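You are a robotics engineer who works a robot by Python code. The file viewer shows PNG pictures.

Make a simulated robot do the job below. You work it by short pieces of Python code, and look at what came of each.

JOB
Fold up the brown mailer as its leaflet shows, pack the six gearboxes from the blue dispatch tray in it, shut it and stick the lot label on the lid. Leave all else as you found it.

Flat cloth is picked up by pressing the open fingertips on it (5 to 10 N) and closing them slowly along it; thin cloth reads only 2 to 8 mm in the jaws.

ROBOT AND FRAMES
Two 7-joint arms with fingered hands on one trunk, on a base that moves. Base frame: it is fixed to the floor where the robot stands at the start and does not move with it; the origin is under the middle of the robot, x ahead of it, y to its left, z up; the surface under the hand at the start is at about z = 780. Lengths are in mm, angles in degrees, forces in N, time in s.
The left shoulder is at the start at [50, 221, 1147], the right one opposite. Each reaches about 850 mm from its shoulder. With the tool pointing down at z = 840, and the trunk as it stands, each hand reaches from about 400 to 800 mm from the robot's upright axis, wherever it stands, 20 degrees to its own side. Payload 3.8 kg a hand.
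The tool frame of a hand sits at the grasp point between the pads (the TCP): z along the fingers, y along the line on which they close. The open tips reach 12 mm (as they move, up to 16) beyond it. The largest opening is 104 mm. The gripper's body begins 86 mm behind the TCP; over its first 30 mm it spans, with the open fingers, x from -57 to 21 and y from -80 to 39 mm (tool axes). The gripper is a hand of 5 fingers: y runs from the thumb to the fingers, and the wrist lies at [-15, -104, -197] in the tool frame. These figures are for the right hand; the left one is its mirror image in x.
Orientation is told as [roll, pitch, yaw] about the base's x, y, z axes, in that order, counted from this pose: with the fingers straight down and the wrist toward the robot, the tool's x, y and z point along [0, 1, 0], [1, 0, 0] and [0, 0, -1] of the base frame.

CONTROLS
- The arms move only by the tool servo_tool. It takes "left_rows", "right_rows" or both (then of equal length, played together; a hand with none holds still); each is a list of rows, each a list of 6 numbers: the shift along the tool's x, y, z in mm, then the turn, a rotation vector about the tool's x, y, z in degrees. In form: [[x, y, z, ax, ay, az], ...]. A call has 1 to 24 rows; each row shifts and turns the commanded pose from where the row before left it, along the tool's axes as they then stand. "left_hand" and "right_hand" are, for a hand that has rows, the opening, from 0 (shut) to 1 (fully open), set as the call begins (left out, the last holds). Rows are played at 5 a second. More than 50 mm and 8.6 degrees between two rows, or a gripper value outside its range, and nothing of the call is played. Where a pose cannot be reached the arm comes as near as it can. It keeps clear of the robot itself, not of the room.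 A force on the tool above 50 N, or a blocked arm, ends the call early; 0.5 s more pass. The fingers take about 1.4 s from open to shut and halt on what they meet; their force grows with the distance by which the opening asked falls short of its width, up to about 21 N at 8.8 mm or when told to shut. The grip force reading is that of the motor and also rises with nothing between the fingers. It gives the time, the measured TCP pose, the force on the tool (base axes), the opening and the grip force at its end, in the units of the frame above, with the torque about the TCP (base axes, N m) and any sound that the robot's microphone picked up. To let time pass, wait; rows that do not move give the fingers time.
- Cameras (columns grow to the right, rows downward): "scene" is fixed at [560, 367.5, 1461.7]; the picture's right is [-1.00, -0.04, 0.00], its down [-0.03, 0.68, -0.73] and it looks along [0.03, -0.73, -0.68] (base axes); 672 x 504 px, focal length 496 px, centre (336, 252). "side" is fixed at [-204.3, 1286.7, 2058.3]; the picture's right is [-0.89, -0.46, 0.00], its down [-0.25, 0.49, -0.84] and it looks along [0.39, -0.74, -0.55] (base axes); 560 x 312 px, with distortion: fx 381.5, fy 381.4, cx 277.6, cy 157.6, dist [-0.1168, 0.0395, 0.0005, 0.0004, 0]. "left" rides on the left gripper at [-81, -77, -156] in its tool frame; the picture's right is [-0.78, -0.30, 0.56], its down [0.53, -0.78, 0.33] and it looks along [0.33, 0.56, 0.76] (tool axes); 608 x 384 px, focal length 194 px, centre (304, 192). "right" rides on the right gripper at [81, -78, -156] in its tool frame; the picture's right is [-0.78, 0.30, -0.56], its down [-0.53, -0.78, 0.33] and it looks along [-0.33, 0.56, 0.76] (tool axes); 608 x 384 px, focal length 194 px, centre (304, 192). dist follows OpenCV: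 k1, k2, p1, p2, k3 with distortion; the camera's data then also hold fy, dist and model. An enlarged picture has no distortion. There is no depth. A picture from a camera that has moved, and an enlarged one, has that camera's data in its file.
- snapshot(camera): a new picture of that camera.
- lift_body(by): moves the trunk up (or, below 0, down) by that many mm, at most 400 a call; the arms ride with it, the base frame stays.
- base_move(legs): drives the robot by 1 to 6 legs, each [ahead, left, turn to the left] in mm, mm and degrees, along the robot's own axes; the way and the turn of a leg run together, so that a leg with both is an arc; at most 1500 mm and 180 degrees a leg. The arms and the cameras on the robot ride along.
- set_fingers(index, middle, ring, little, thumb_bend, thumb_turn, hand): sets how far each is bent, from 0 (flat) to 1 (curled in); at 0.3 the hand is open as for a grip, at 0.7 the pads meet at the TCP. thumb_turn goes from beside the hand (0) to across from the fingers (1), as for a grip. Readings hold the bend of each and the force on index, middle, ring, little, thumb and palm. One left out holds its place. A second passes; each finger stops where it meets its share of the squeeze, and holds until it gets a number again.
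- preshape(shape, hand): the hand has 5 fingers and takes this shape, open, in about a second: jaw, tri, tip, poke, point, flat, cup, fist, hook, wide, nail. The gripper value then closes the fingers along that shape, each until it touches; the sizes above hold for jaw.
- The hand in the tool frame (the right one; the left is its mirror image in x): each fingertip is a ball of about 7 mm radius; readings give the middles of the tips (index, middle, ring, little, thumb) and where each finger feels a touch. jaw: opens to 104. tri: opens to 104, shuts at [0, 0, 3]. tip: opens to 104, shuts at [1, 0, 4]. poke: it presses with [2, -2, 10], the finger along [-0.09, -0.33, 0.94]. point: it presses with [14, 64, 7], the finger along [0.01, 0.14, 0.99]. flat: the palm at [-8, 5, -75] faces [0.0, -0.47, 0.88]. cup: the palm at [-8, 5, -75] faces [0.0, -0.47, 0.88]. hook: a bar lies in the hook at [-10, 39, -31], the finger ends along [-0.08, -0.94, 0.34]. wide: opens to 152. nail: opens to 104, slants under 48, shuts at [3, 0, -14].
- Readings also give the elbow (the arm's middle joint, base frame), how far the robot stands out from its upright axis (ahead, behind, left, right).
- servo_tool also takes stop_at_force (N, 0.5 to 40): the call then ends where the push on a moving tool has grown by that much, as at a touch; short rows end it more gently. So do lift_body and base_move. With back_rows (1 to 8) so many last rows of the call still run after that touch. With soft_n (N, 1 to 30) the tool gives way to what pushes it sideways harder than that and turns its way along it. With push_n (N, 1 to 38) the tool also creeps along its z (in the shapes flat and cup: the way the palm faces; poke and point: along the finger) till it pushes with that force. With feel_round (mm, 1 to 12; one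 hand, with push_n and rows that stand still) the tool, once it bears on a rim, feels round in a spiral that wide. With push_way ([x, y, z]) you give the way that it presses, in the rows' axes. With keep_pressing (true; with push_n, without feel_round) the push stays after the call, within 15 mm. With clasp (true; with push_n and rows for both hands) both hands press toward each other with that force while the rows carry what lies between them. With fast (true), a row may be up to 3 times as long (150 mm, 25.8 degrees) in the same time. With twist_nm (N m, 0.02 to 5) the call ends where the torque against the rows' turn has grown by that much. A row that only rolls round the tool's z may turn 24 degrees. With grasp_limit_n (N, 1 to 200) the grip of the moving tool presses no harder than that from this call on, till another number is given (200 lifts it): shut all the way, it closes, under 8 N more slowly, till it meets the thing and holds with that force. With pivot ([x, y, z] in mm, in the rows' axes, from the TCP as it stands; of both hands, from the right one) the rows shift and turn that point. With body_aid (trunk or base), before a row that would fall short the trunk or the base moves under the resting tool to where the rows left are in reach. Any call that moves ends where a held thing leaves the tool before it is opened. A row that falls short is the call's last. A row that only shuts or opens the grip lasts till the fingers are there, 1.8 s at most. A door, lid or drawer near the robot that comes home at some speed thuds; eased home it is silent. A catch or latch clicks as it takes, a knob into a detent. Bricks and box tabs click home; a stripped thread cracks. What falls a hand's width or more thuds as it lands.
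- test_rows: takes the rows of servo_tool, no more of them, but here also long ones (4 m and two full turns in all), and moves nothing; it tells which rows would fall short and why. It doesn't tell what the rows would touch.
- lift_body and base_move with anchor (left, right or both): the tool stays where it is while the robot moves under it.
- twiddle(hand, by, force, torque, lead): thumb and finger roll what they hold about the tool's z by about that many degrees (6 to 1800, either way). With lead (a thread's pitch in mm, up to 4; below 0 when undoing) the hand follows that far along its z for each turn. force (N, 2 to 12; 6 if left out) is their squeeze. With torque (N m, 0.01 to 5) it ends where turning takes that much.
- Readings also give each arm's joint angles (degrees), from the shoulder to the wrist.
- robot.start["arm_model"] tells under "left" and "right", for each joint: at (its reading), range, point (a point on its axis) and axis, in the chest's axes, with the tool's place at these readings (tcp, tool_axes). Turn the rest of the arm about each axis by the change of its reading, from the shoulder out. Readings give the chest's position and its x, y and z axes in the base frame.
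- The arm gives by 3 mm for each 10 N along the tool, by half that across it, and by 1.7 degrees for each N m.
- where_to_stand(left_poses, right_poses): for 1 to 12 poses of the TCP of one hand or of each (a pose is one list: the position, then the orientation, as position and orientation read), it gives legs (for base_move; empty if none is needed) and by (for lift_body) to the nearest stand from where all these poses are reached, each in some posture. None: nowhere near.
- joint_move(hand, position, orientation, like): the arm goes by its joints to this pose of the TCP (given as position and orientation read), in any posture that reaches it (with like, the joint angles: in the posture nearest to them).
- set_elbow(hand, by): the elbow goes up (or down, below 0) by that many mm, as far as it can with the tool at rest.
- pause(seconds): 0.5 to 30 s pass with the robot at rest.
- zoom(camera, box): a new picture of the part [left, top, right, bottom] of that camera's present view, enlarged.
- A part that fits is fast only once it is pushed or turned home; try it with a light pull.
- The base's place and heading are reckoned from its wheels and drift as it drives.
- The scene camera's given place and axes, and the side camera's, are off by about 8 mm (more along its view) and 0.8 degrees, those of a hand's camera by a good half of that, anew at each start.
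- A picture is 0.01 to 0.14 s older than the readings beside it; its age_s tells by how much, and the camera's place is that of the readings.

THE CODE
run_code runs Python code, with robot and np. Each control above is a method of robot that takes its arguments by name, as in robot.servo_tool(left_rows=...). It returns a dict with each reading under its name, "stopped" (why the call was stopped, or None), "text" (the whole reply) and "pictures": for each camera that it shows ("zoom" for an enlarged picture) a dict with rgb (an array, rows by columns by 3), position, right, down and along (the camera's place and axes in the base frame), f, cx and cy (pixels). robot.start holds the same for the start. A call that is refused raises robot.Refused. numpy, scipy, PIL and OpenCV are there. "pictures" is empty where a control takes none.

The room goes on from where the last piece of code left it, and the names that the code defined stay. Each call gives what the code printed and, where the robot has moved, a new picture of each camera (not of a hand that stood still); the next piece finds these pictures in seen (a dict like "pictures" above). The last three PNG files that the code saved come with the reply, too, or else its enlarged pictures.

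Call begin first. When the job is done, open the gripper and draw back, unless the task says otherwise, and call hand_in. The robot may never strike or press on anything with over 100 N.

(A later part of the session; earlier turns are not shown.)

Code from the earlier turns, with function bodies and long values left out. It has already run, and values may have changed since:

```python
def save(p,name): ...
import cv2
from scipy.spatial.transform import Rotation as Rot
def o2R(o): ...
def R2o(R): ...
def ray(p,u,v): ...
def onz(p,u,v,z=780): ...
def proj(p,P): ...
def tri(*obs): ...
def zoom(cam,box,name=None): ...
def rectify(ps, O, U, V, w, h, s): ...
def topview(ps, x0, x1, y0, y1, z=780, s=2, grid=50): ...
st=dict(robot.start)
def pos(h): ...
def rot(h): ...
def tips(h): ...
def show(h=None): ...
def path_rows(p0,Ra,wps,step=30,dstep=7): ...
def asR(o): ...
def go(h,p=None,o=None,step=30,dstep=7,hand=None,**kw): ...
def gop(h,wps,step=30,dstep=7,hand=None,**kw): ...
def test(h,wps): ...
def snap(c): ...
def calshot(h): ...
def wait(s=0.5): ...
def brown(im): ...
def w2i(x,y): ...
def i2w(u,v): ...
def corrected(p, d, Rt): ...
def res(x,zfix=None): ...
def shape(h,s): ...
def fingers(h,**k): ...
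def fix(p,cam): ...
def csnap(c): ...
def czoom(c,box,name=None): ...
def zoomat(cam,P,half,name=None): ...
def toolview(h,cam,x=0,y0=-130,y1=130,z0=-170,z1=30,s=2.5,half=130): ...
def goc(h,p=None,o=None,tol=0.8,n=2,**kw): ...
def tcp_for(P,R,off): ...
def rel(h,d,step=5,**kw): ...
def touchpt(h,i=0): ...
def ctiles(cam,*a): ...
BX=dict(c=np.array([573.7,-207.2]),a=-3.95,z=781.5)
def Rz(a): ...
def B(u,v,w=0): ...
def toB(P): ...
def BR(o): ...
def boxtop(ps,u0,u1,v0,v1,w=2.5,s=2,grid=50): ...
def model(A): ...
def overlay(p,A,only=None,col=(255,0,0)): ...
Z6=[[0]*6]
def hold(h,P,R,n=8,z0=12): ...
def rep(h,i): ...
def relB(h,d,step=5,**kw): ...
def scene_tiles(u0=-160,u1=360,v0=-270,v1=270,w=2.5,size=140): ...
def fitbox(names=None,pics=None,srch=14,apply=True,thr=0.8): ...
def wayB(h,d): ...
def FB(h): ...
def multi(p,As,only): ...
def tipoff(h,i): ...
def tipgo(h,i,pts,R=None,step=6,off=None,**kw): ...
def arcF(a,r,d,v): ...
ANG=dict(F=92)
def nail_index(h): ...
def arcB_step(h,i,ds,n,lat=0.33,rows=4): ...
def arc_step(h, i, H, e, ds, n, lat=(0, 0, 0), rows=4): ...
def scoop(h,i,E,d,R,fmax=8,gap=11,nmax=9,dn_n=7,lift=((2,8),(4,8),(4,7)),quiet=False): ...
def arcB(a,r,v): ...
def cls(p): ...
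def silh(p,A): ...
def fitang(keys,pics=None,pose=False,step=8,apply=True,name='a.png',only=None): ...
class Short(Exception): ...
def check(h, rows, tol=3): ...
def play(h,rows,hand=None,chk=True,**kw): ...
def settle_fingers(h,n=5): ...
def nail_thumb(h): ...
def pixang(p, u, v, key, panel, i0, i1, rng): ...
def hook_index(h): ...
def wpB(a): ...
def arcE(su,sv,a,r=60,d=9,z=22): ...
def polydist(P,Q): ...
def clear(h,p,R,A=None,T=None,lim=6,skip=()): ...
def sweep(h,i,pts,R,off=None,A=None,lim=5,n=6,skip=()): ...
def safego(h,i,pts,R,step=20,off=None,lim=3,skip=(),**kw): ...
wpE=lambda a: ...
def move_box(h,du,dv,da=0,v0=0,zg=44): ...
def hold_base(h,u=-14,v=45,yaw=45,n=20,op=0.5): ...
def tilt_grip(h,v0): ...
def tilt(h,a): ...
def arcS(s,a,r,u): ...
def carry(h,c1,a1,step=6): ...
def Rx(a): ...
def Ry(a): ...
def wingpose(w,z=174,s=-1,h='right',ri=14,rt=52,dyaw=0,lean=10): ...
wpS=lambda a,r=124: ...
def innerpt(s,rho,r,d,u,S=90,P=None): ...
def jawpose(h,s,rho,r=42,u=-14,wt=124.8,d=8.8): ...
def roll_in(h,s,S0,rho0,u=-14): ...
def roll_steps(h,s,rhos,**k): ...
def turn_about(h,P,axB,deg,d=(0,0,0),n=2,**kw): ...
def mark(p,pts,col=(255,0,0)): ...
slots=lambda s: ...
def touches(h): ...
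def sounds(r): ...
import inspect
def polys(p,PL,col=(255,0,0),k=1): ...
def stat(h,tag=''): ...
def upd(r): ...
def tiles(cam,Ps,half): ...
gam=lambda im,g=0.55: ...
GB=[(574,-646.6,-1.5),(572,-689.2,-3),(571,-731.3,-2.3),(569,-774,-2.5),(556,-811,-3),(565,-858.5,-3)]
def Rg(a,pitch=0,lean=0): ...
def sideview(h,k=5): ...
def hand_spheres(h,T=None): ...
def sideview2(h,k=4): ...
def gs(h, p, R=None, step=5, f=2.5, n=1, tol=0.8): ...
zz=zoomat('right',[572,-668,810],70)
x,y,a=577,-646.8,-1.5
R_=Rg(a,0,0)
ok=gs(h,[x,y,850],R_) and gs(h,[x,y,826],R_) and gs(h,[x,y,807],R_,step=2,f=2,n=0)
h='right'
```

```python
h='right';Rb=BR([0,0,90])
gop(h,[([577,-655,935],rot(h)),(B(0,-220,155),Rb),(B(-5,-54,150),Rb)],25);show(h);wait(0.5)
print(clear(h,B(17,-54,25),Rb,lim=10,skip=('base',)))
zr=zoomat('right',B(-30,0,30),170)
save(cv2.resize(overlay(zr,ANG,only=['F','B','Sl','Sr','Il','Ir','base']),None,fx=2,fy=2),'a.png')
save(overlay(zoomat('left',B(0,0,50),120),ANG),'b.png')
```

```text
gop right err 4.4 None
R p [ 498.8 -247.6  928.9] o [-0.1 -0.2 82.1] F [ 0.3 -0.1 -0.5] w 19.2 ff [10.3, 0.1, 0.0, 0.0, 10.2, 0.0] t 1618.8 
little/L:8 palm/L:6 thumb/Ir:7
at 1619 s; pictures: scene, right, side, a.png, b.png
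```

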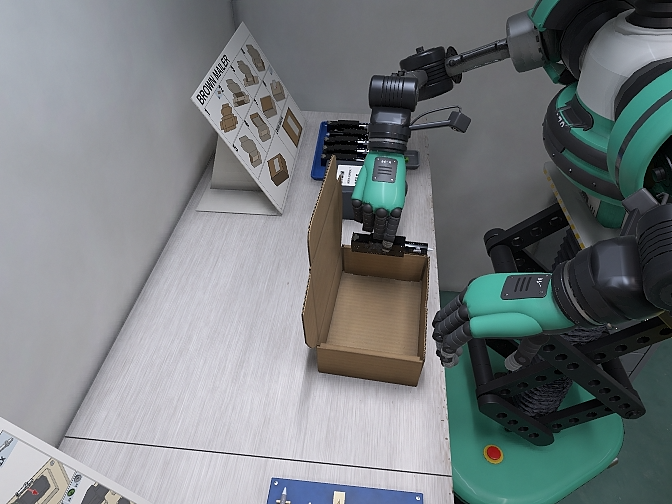

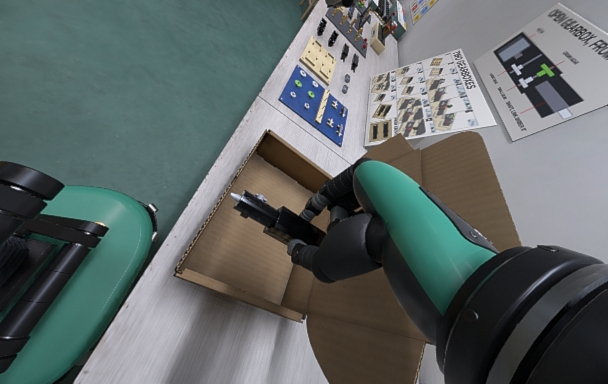

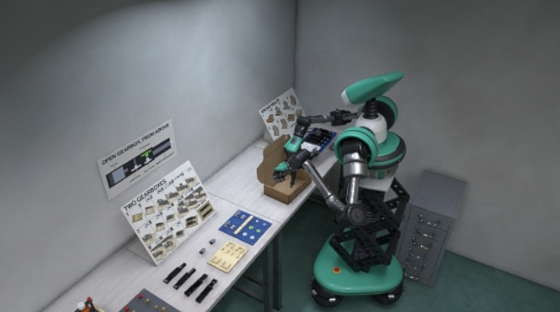

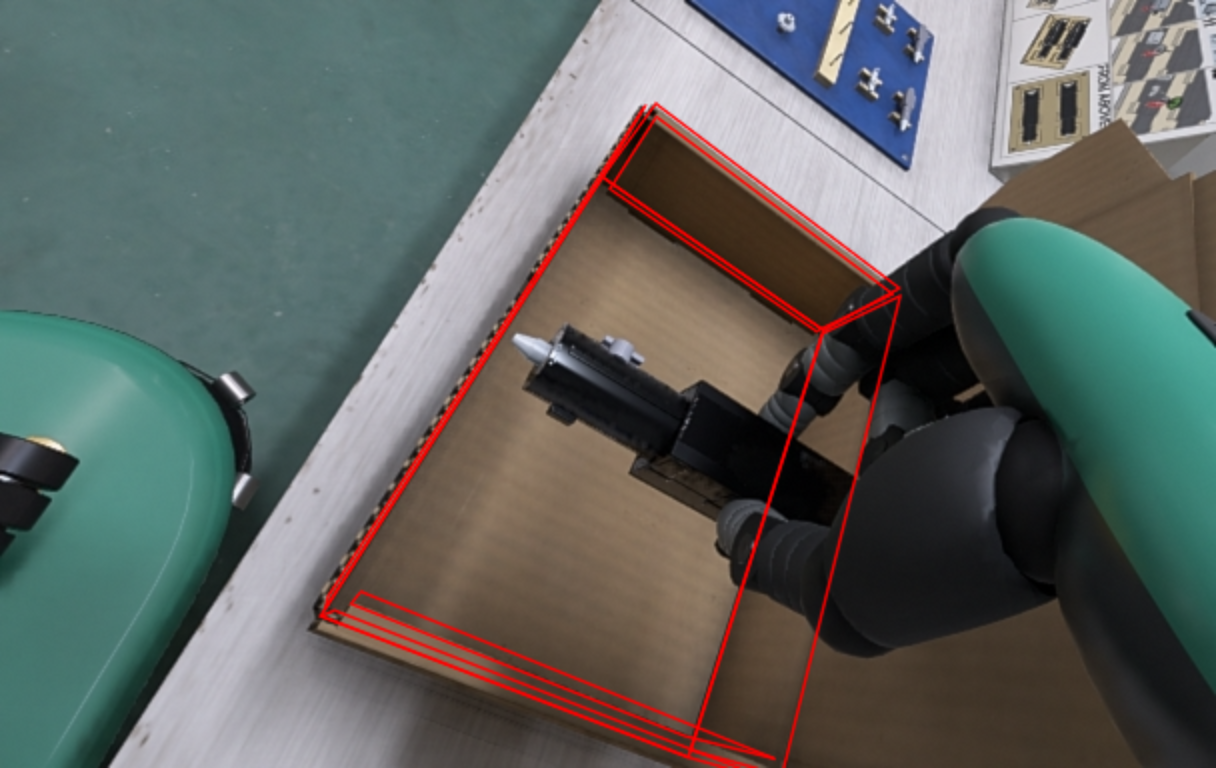

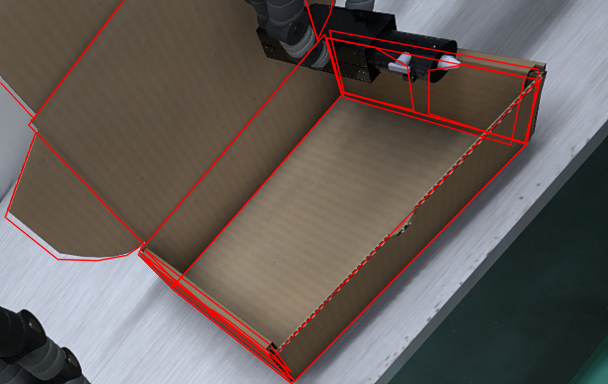

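```python
z1=zoomat('right',B(-70,-112,60),45);z2=zoomat('right',B(-60,112,40),45);z3=zoomat('right',B(70,-112,40),45);z4=zoomat('right',B(60,108,20),45)
BX0=(BX['c'].copy(),BX['a']);BX['c']=B(-1,-3,0)[:2]
def wallpolys():
    P=[]
    for s in(1,-1):
        P+=[[(-77.2,s*116.5,69.5),(77.2,s*116.5,69.5),(77.2,s*113.5,69.5),(-77.2,s*113.5,69.5)],[(-71,s*107,69.5),(71,s*107,69.5),(71,s*107,3),(-71,s*107,3)]]+slots(s)
    P+=[[(75.7,-110,3),(75.7,110,3)],[(-75.7,-110,3),(-75.7,110,3)]]
    return P
save(np.vstack([np.hstack([polys(z,wallpolys()) for z in zz]) for zz in((z1,z2),(z3,z4))]),'a.png')
```

```text
at 1619 s; pictures: a.png
```

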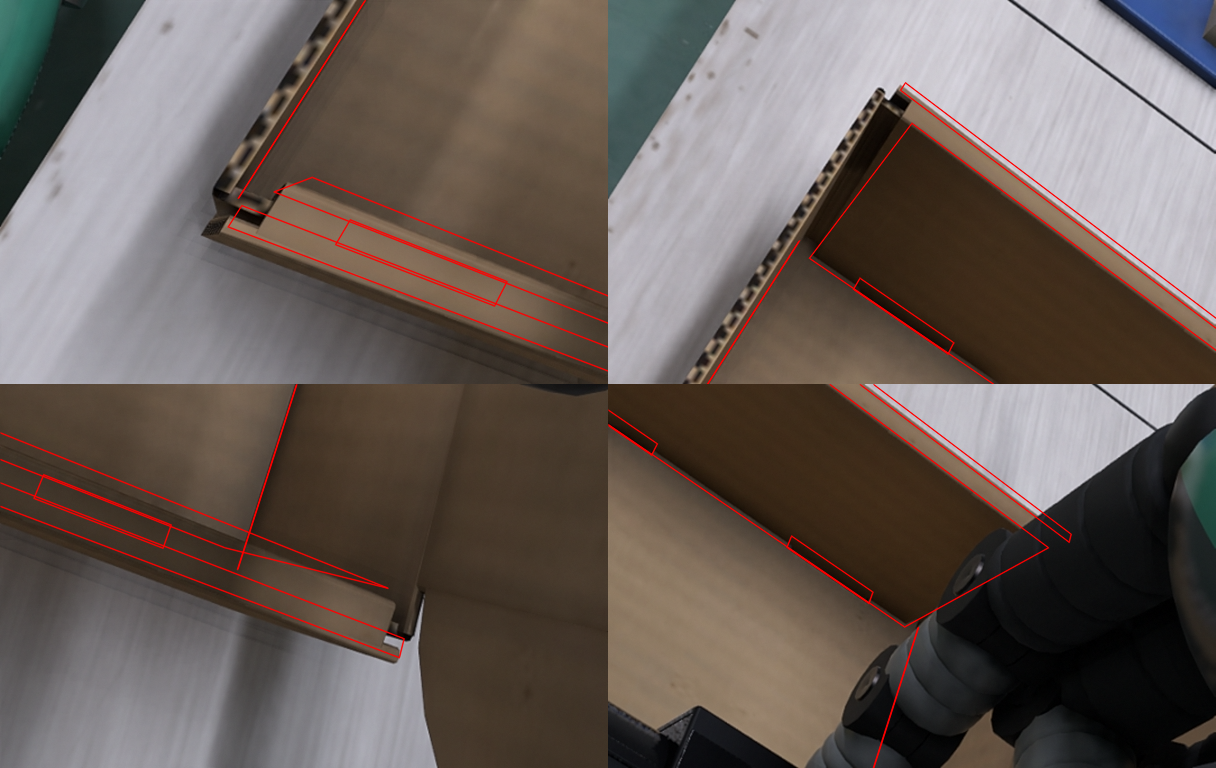

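```python
BX['c']=B(-0.7,0,0)[:2];BX['a']-=0.3
h='right'
def boxview(name='v.png',extra=()):
    ps=[zoomat('scene',B(0,0,20),100)]
    im=gam(boxtop(ps,-90,90,-125,125,30,4,0),0.7)
    return im
def place(u,v,op=0.26,pitch=0,lean=0,da=0,wf=27.5):
    h='right';Rb=Rz(BX['a']+da)@Ry(-lean)@o2R([0,pitch,90])
    c=clear(h,B(u,v,wf),Rb,lim=3,skip=('base',))
    if c: print('clear',c)
    goc(h,B(u-8,v,110),Rb,n=1,step=15)
    if not(gs(h,B(u-4,v,60),Rb,f=3) and gs(h,B(u,v,wf+6),Rb,f=3)): return False
    r=rel(h,[0,0,-12],1,stop_at_force=2);print('down',toB(pos(h)),st[h+'_force'],r['stopped'] is not None)
    if not r['stopped']: return False
    play(h,Z6*3,hand=op);print('released',st[h+'_width'],st[h+'_finger forces'])
    return True
ok=place(15,-54)
if ok: rel(h,[0,0,25],4);relB(h,[-12,0,90],15)
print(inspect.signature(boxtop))
save(cv2.resize(gam(zoomat('right',B(0,-30,20),130)['rgb'],0.8),None,fx=1.5,fy=1.5),'a.png');save(zoomat('left',B(0,0,30),100),'b.png')
```

```text
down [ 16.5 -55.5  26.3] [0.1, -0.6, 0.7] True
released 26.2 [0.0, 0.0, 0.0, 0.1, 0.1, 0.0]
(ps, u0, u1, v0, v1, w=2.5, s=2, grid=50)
at 1635 s; pictures: scene, right, side, a.png, b.png
```

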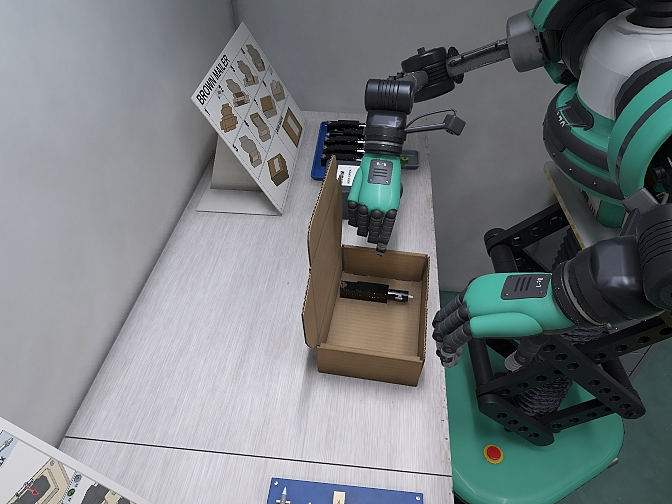

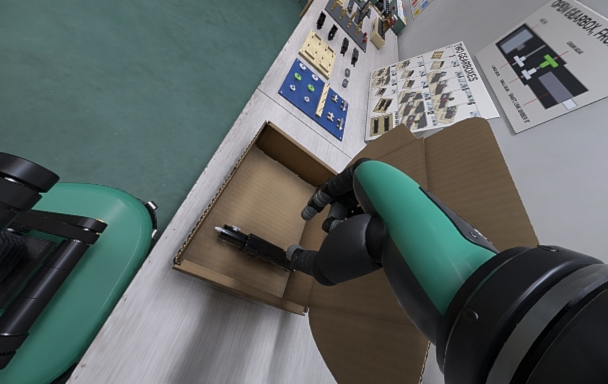

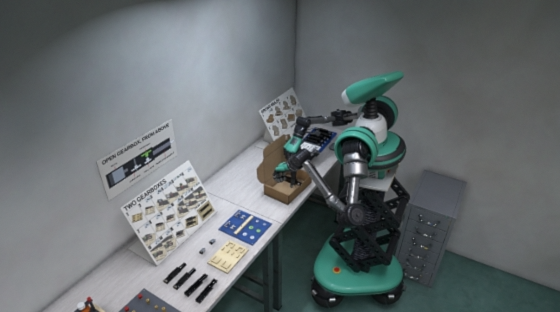

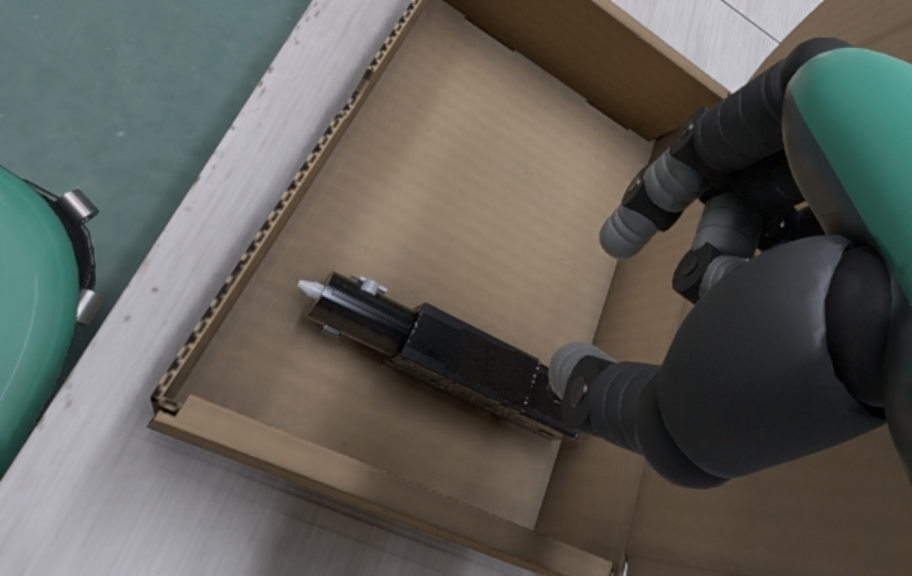

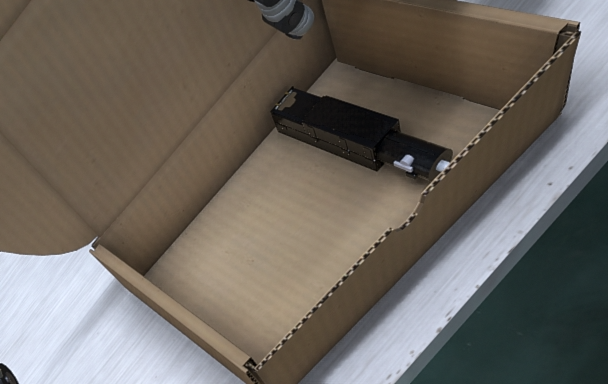

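```python
h='right'
def tray_to(x,y,R_):
    gop(h,[(B(-5,-220,160),BR([0,0,90])),([x,min(y,-660),935],R_)],30)
def pick(x,y,a,pitch=2,lean=2,z=806,op=0.26,travel=True):
    R_=Rg(a,pitch,lean)
    if travel: tray_to(x,y,R_)
    if abs(st[h+'_width']-op*104)>2.5: play(h,Z6*3,hand=op)
    c=clear(h,np.array([x,y,z]),R_,lim=3)
    if c: print('clear',c)
    goc(h,[x,y,880],R_,n=1,step=15)
    if not(gs(h,[x,y,826],R_,n=2) and gs(h,[x,y,z],R_,step=2,f=2,n=0)): return False
    im=gam(zoomat('right',[x,y,810],75)['rgb'],0.7)
    play(h,Z6*4,hand=0.0,grasp_limit_n=12);print('grip',st[h+'_width'],st[h+'_finger forces'],pos(h))
    if not 16<st[h+'_width']<24: return False
    rel(h,[0,0,15],3);rel(h,[0,0,45],8)
    save(np.hstack([im,gam(zoomat('right',pos(h),110)['rgb'],0.7)]),'p.png')
    return st[h+'_width']>16 and not st['stopped']
def to_box(v,pitch=2,lean=2):
    Rb=Rz(BX['a'])@Ry(-lean)@o2R([0,pitch,90]);p=pos(h)
    gop(h,[([p[0],p[1],935],rot(h)),([565,-620,935],rot(h)),(B(0,-220,155),Rb),(B(0,v,150),Rb)],25)
def out_of_box():
    rel(h,[0,0,25],4);relB(h,[-14,0,90],15)
    z=[zoomat('right',B(0,v,20),90) for v in(-50,50)]+[csnap('right')]
    save(np.hstack([gam(boxtop(z,-90,90,-125,125,30,3,25),0.7),cv2.resize(zoomat('left',B(0,0,30),100)['rgb'],(855,540))]),'b.png')
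ok=pick(575,-689.8,-3)
if ok:
    to_box(-11);ok=place(16,-11,pitch=2,lean=2)
if ok: out_of_box()
print(ok)
```

```text
grip 17.8 [10.4, 0.0, 0.0, 0.1, 10.4, 0.1] [ 576.6 -689.8  806.9]
down [16.6 -9.6 24.9] [-0.2, -0.5, 1.9] True
released 26.4 [0.0, 0.0, 0.0, 0.1, 0.0, 0.0]
True
at 1673 s; pictures: scene, right, side, p.png, b.png
```

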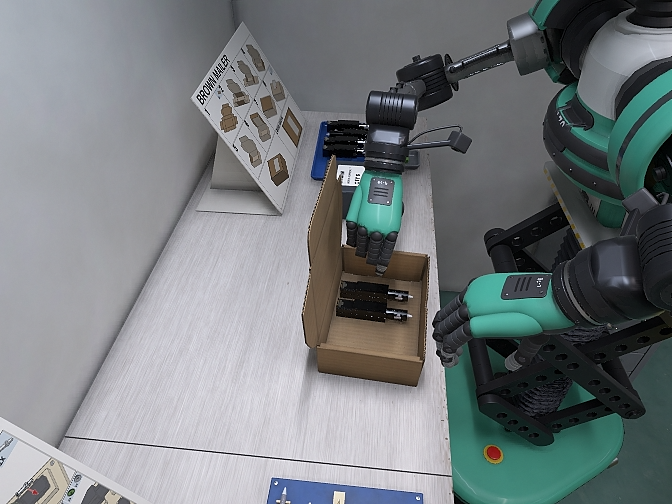

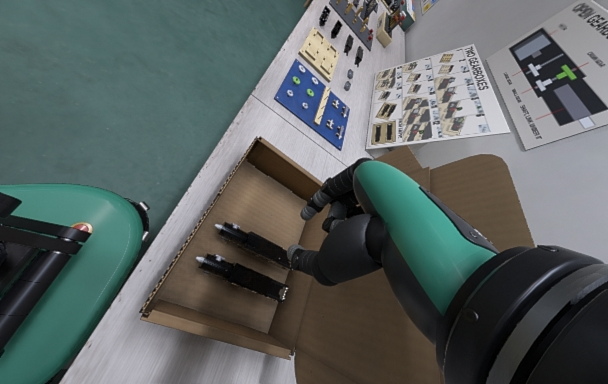

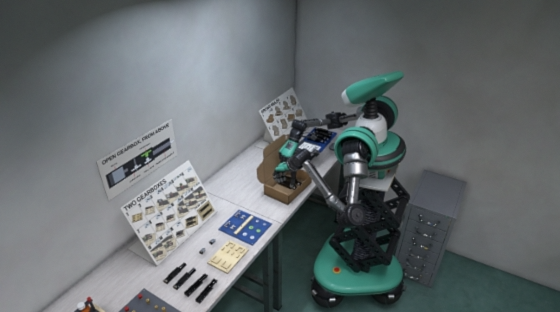

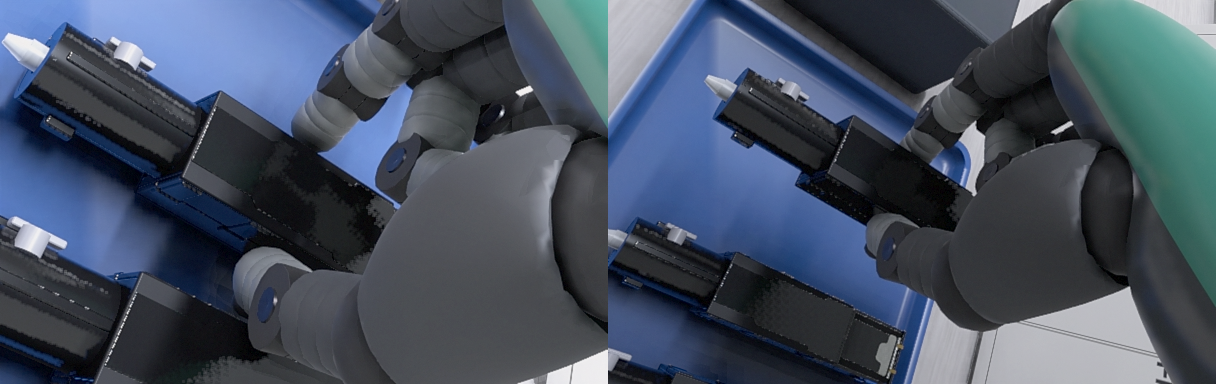

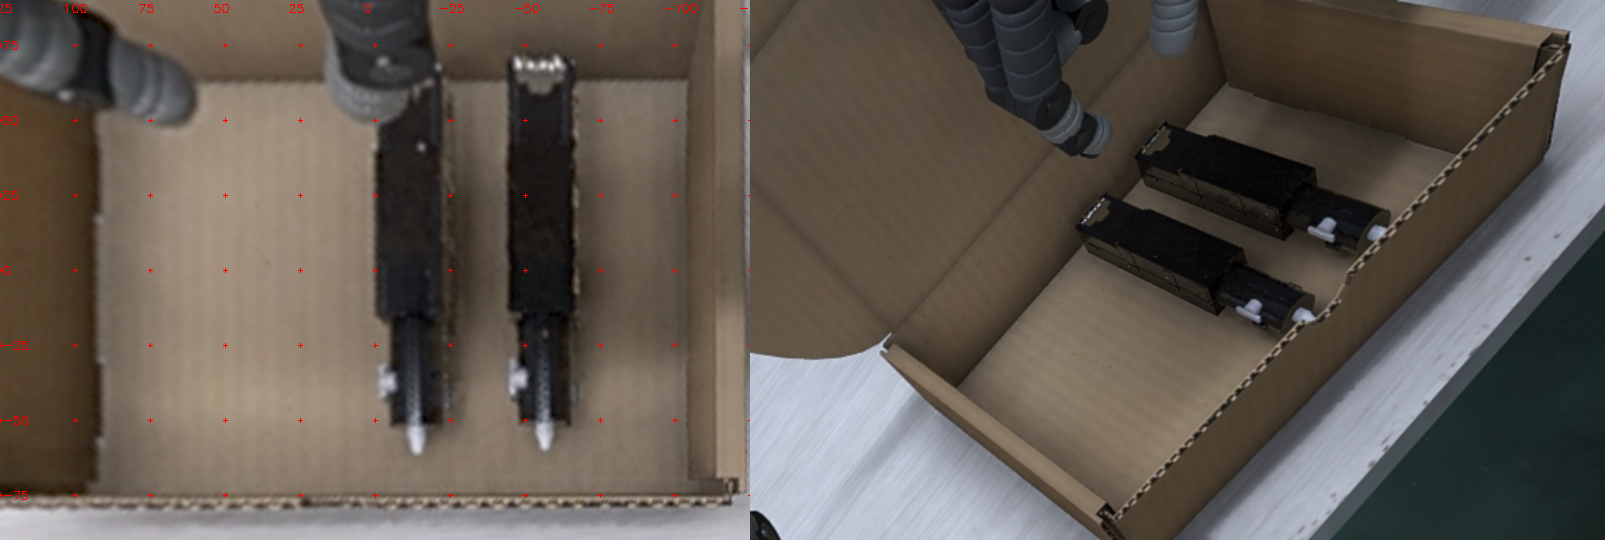

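```python
ok=pick(573,-731.7,-2.3)
if ok:
    to_box(31);ok=place(17,31,pitch=2,lean=2,wf=26)
if ok: out_of_box()
print(ok)
```

```text
grip 18.5 [11.4, 0.0, 0.0, 0.0, 11.4, 0.1] [ 574.2 -731.8  807.9]
  gop right err 5.3 None
down [17.  31.2 26. ] [-0.6, 0.7, -0.3] True
released 26.5 [0.0, 0.0, 0.1, 0.1, 0.1, 0.0]
True
at 1711 s; pictures: scene, right, side, p.png, b.png
```

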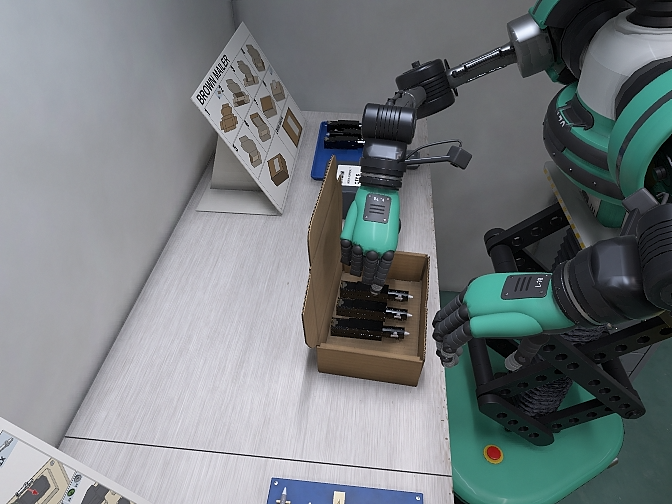

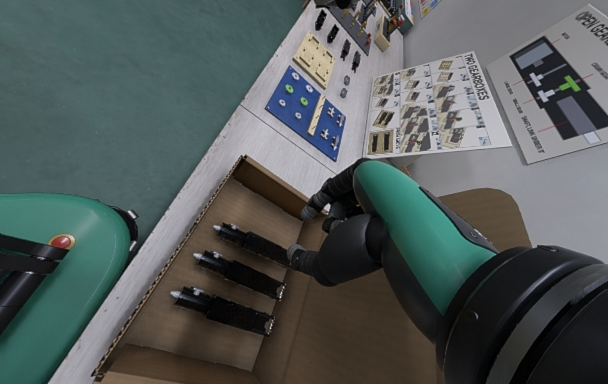

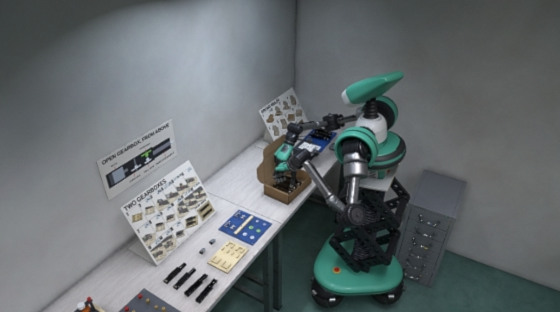

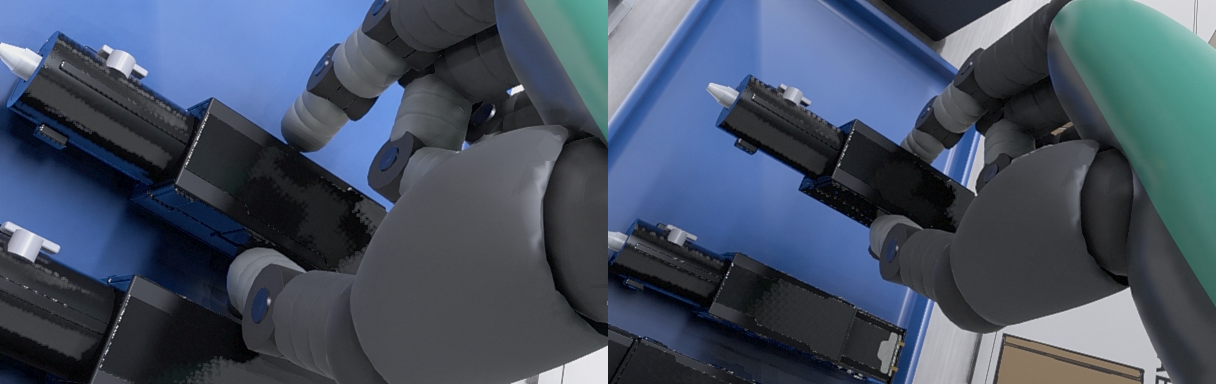

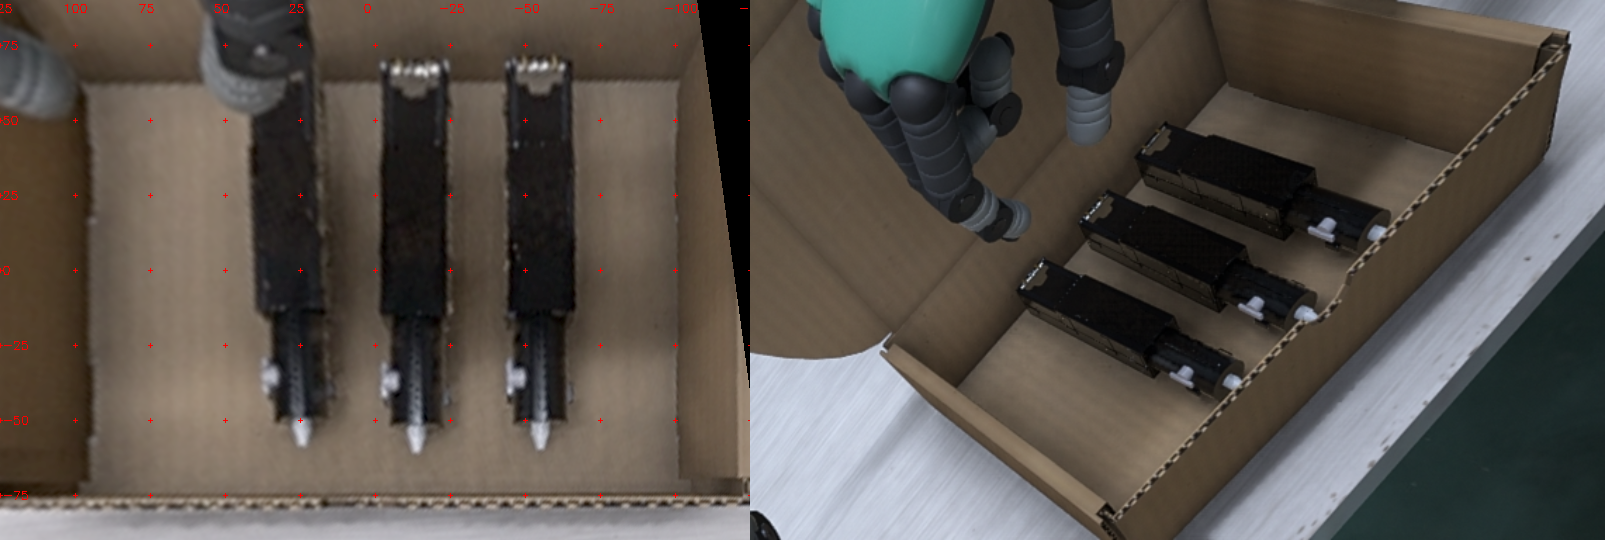

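```python
h='right'
relB(h,[-15,0,10],15)
shape(h,'jaw');settle_fingers(h);play(h,Z6*3,hand=0.55,grasp_limit_n=200)
Rp=BR([0,30,90]);m=(tipoff(h,0)+tipoff(h,1))/2*[0,1,1]+[-10,0,0]
u0=22
print(sweep(h,1,[(u0-10,56,110),(u0,56,16),(u0,-14,16)],Rp,m,lim=5,skip=('base','table')))
safego(h,1,[(u0-10,56,110)],Rp,15,m)
goc(h,tcp_for(B(u0-4,56,70),Rp,m),Rp,n=1,step=10)
ok=gs(h,tcp_for(B(u0,56,16),Rp,m),Rp);print(ok,toB(tips(h)))
if ok:
    gs(h,tcp_for(B(u0,20,16),Rp,m),Rp,step=3,f=3,n=0);rep(h,0)
save(zoomat('left',B(0,0,30),100),'b.png');save(zoomat('right',B(0,-20,20),120),'a.png')
```

```text
[]
True [[ 4.6 55.8 15.6]
 [22.2 56.6 15. ]
 [38.1 58.8 18. ]
 [52.4 66.3 28.3]
 [10.7 -5.6 52.6]]
r tip [ 7.7 20.9 17.6] touch None F [ 0.7 -0.2 -0.1] ff [0.2, 0.1, 0.0, 0.0, 0.0, 0.0]
at 1726 s; pictures: scene, right, side, b.png, a.png
```

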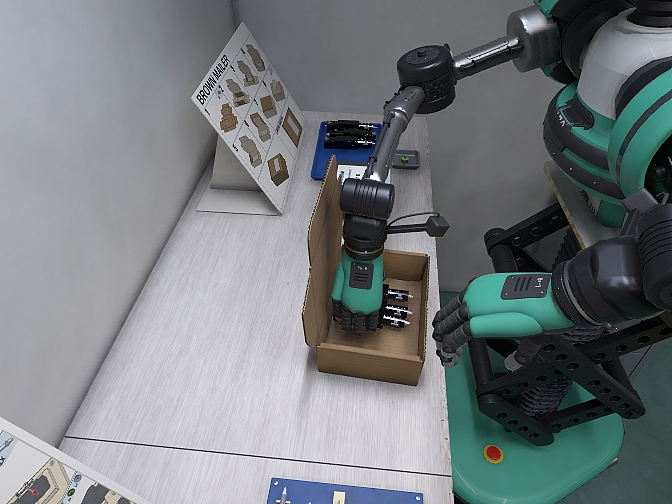

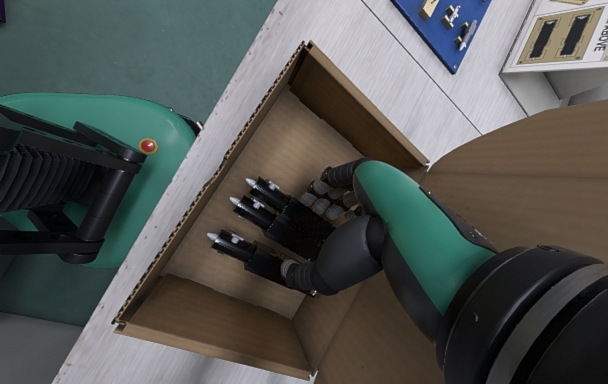

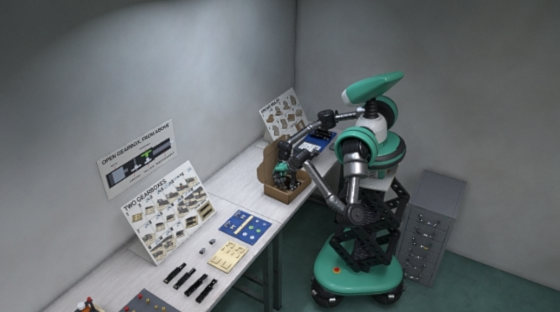

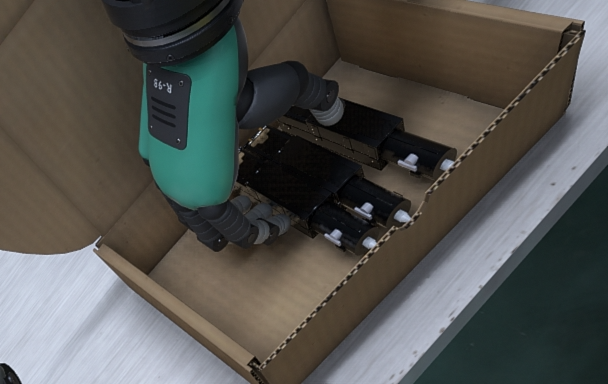

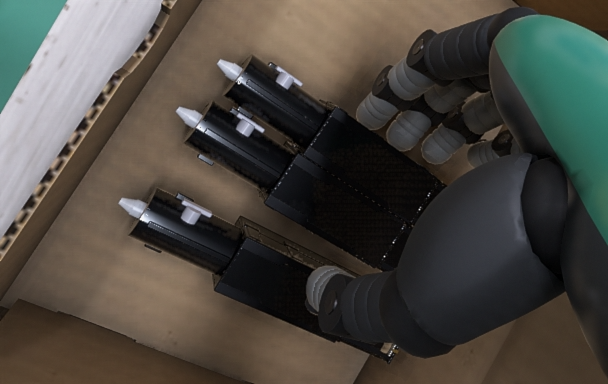

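```python
h='right';u0=15
gs(h,tcp_for(B(u0,24,16),Rp,m),Rp,step=3,f=3,n=0)
gs(h,tcp_for(B(u0,-13,16),Rp,m),Rp,step=3,f=3,n=0);rep(h,0)
relB(h,[0,8,3],4);relB(h,[-8,0,90],15)
go(h,B(-5,30,140),BR([0,0,90]))
def boxpic():
    z=[zoomat('right',B(0,v,20),90) for v in(-50,50)]+[csnap('right')]
    save(np.hstack([gam(boxtop(z,-90,90,-125,125,30,3,25),0.7),cv2.resize(zoomat('left',B(0,0,30),100)['rgb'],(855,540))]),'b.png')
boxpic()
```

```text
r tip [ -1.3 -14.2  16.4] touch None F [-0.2  1.1 -0.4] ff [0.0, 0.2, 0.0, 0.1, 0.0, 0.0]
at 1734 s; pictures: scene, right, side, b.png
```

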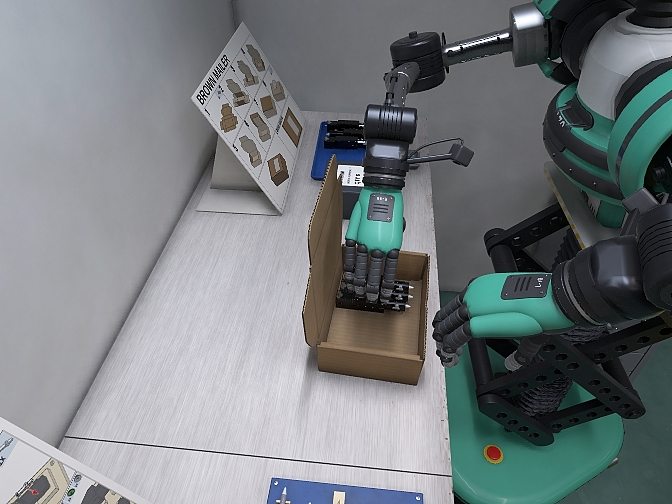

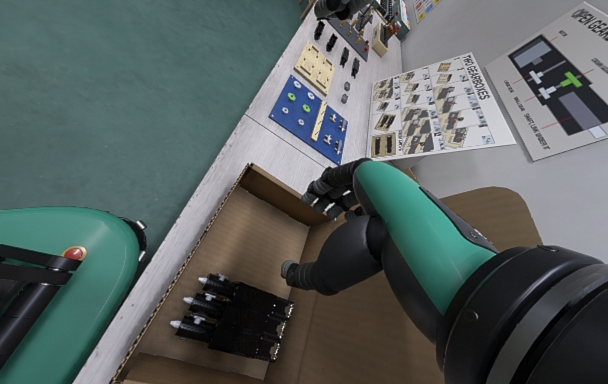

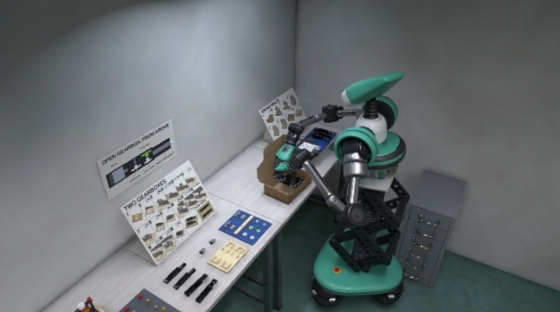

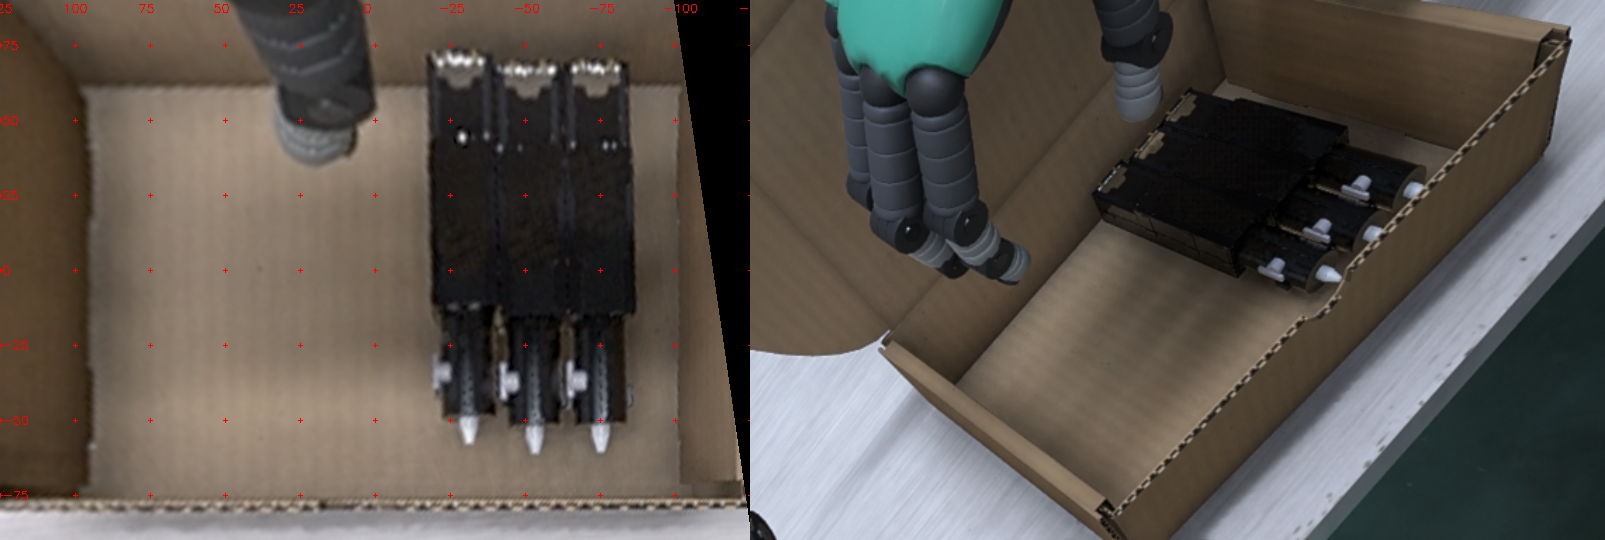

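```python
h='right'
BX['c']=B(-1,-0.7,0)[:2]
shape(h,'tip');settle_fingers(h);play(h,Z6*3,hand=0.26)
R_=Rg(-2.5,2,2);tray_to(600,-715,R_);go(h,[610,-730,870],R_);wait(0.5)
def traypic(y0=-890,y1=-740):
    z=[zoomat('right',[570,y,808],100) for y in(-780,-840)]+[csnap('right')]
    save(gam(topview(z,480,645,y0,y1,810.5,6,10),0.6),'a.png');print(z[0]['position'])
traypic();print(st['right_elbow'])
```

```text
[ 517.1 -792.  1022.2]
[289.2, -840.2, 1100.7]
at 1745 s; pictures: scene, right, side, a.png
```

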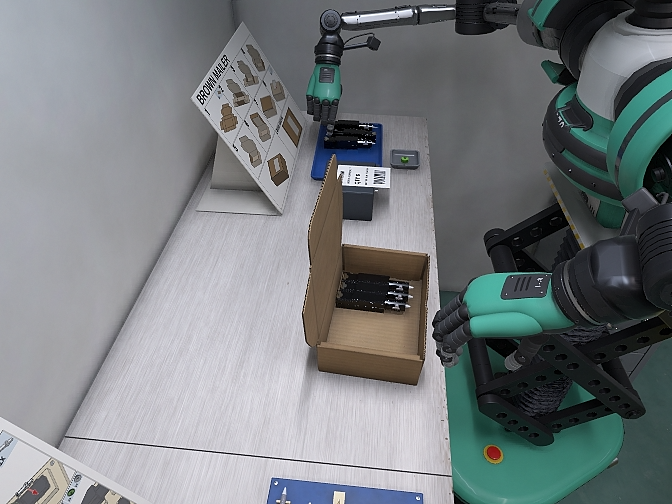

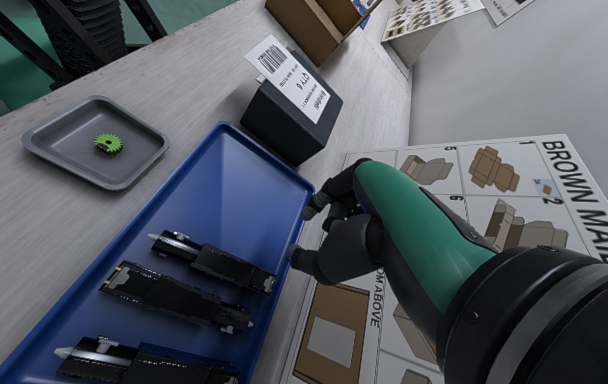

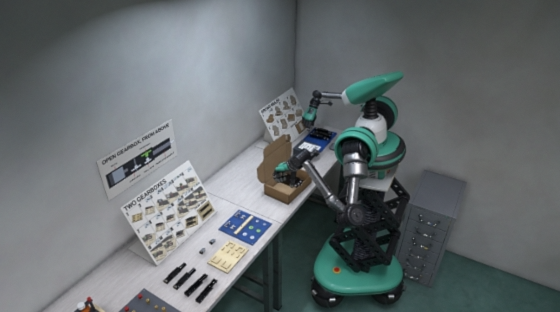

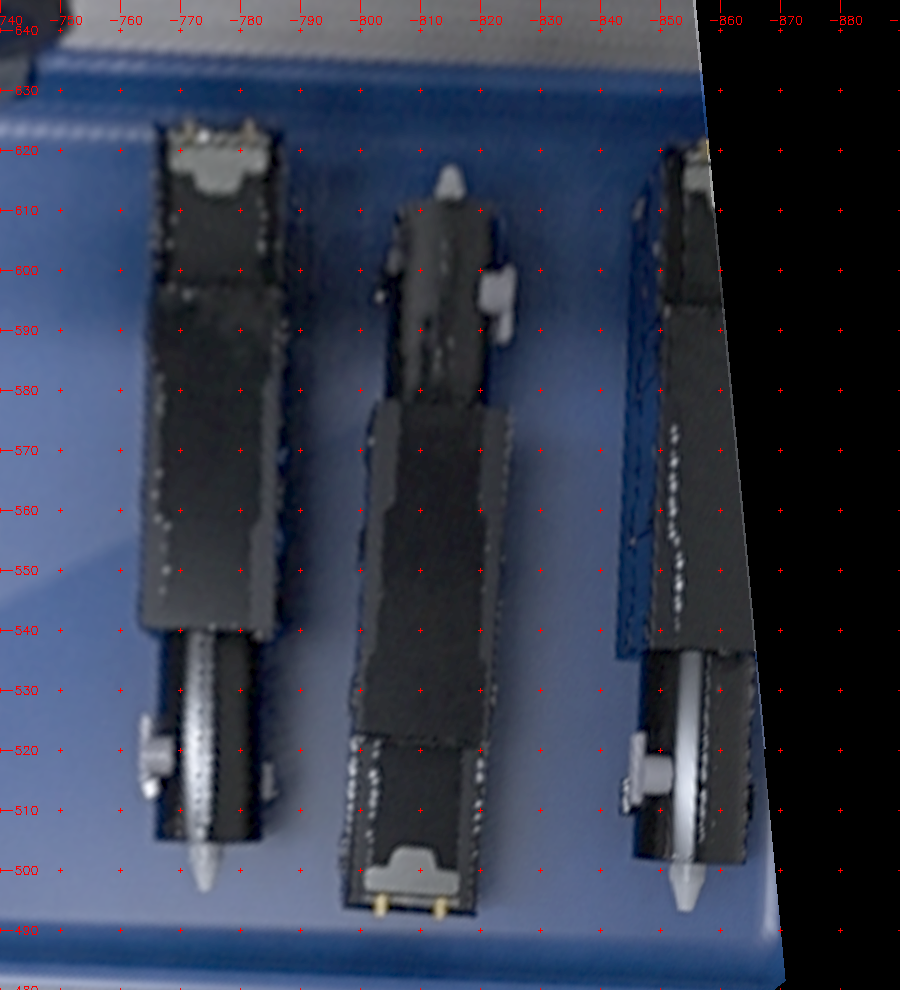

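```python
h='right';x,y,a=586,-775.3,-2;R_=Rg(a,4,2)
goc(h,[x,y,870],R_,n=1,step=15)
ok=gs(h,[x,y,826],R_,n=2) and gs(h,[x,y,807],R_,step=2,f=2,n=0);print(ok,tips(h)[[0,4]])
im=gam(zoomat('right',[x,y,810],75)['rgb'],0.7);save(im,'a.png')
if ok:
    play(h,Z6*4,hand=0.0,grasp_limit_n=12);print('grip',st[h+'_width'],st[h+'_finger forces'],pos(h))
    p0=pos(h);gs(h,p0+[0,3,4],R_,n=0);gs(h,p0+[0,35,4],R_,n=0);r=rel(h,[0,0,-8],1,stop_at_force=2);print(r['stopped']is not None,pos(h)-p0);p1=pos(h)
    play(h,Z6*3,hand=0.27);rel(h,[0,0,25],5);go(h,[610,-700,870],Rg(-2.5,2,2));wait(0.5)
    z=[zoomat('right',[570,y,808],100) for y in(-745,-800)]+[csnap('right')]
    save(gam(topview(z,480,645,-850,-700,810.5,6,10),0.6),'b.png')
```

```text
True [[ 587.3 -756.2  802.1]
 [ 585.5 -797.3  806. ]]
grip 18.1 [11.8, 0.1, 0.1, 0.0, 11.9, 0.1] [ 586.5 -775.   807.3]
True [ 1.4 34.3 -0.5]
at 1764 s; pictures: scene, right, side, a.png, b.png
```

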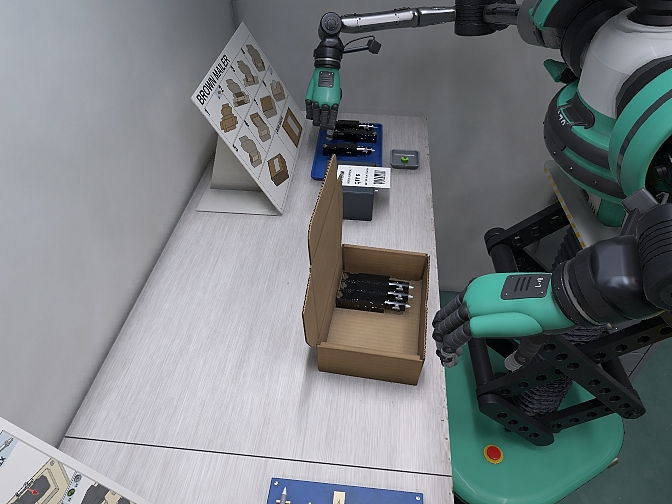

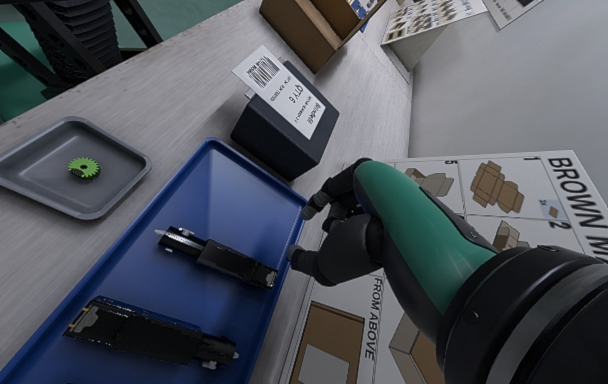

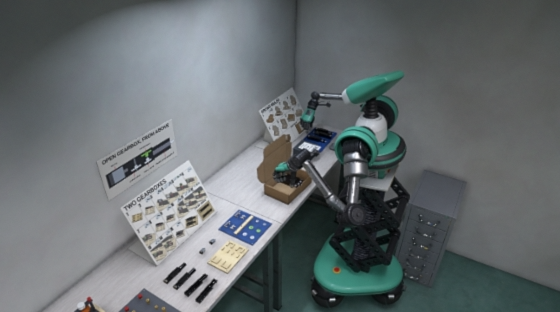

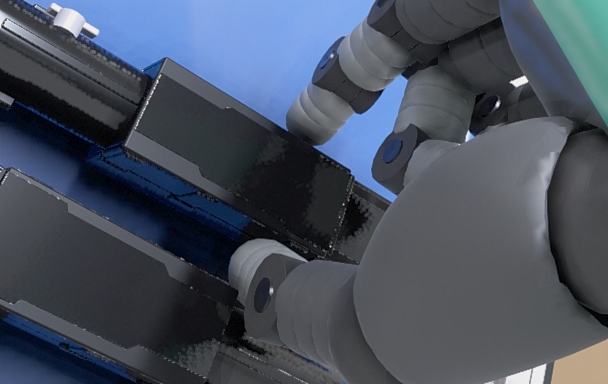

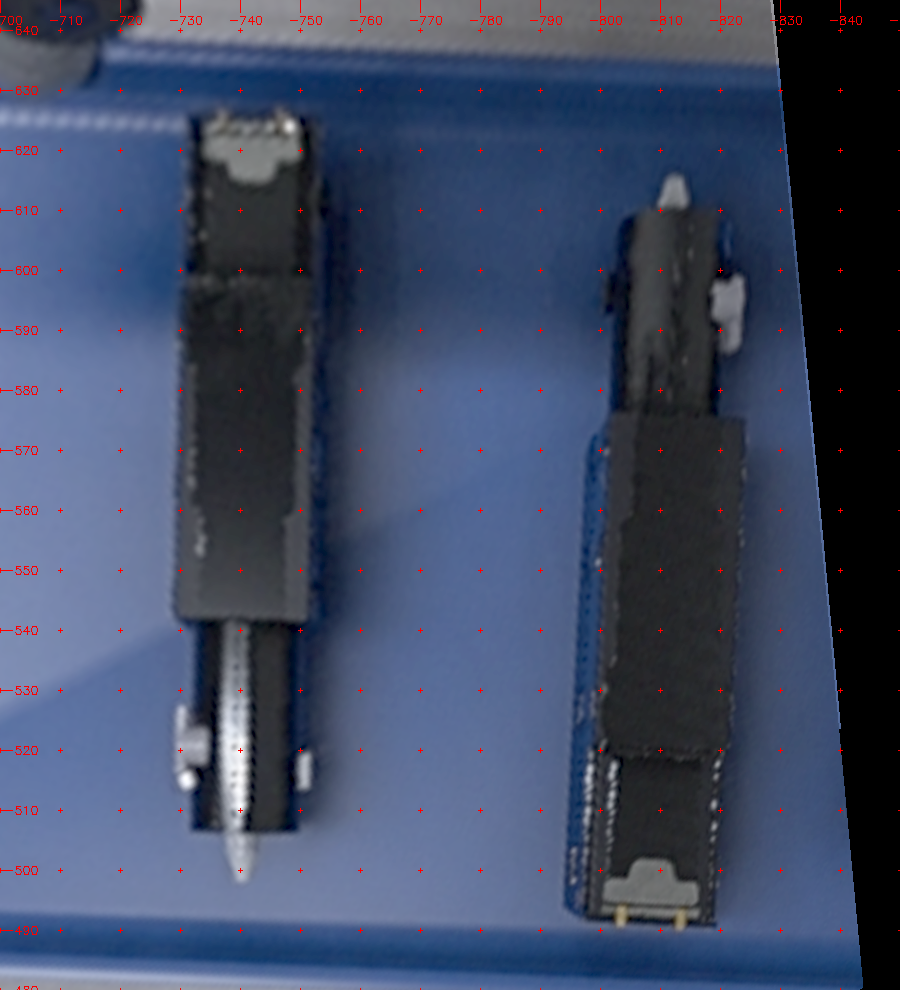

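```python
ok=pick(570.5,-740.6,-1.7,travel=False)
if ok:
    to_box(13);ok=place(17.5,13,pitch=2,lean=2,wf=26)
if ok: out_of_box()
print(ok)
```

```text
grip 18.8 [10.8, 0.1, 0.0, 0.0, 10.9, 0.1] [ 572.2 -741.2  806.7]
down [15.8 12.6 26. ] [0.2, -0.6, 1.5] True
released 26.8 [0.0, 0.0, 0.0, 0.0, 0.4, 0.0]
True
at 1798 s; pictures: scene, right, side, p.png, b.png
```

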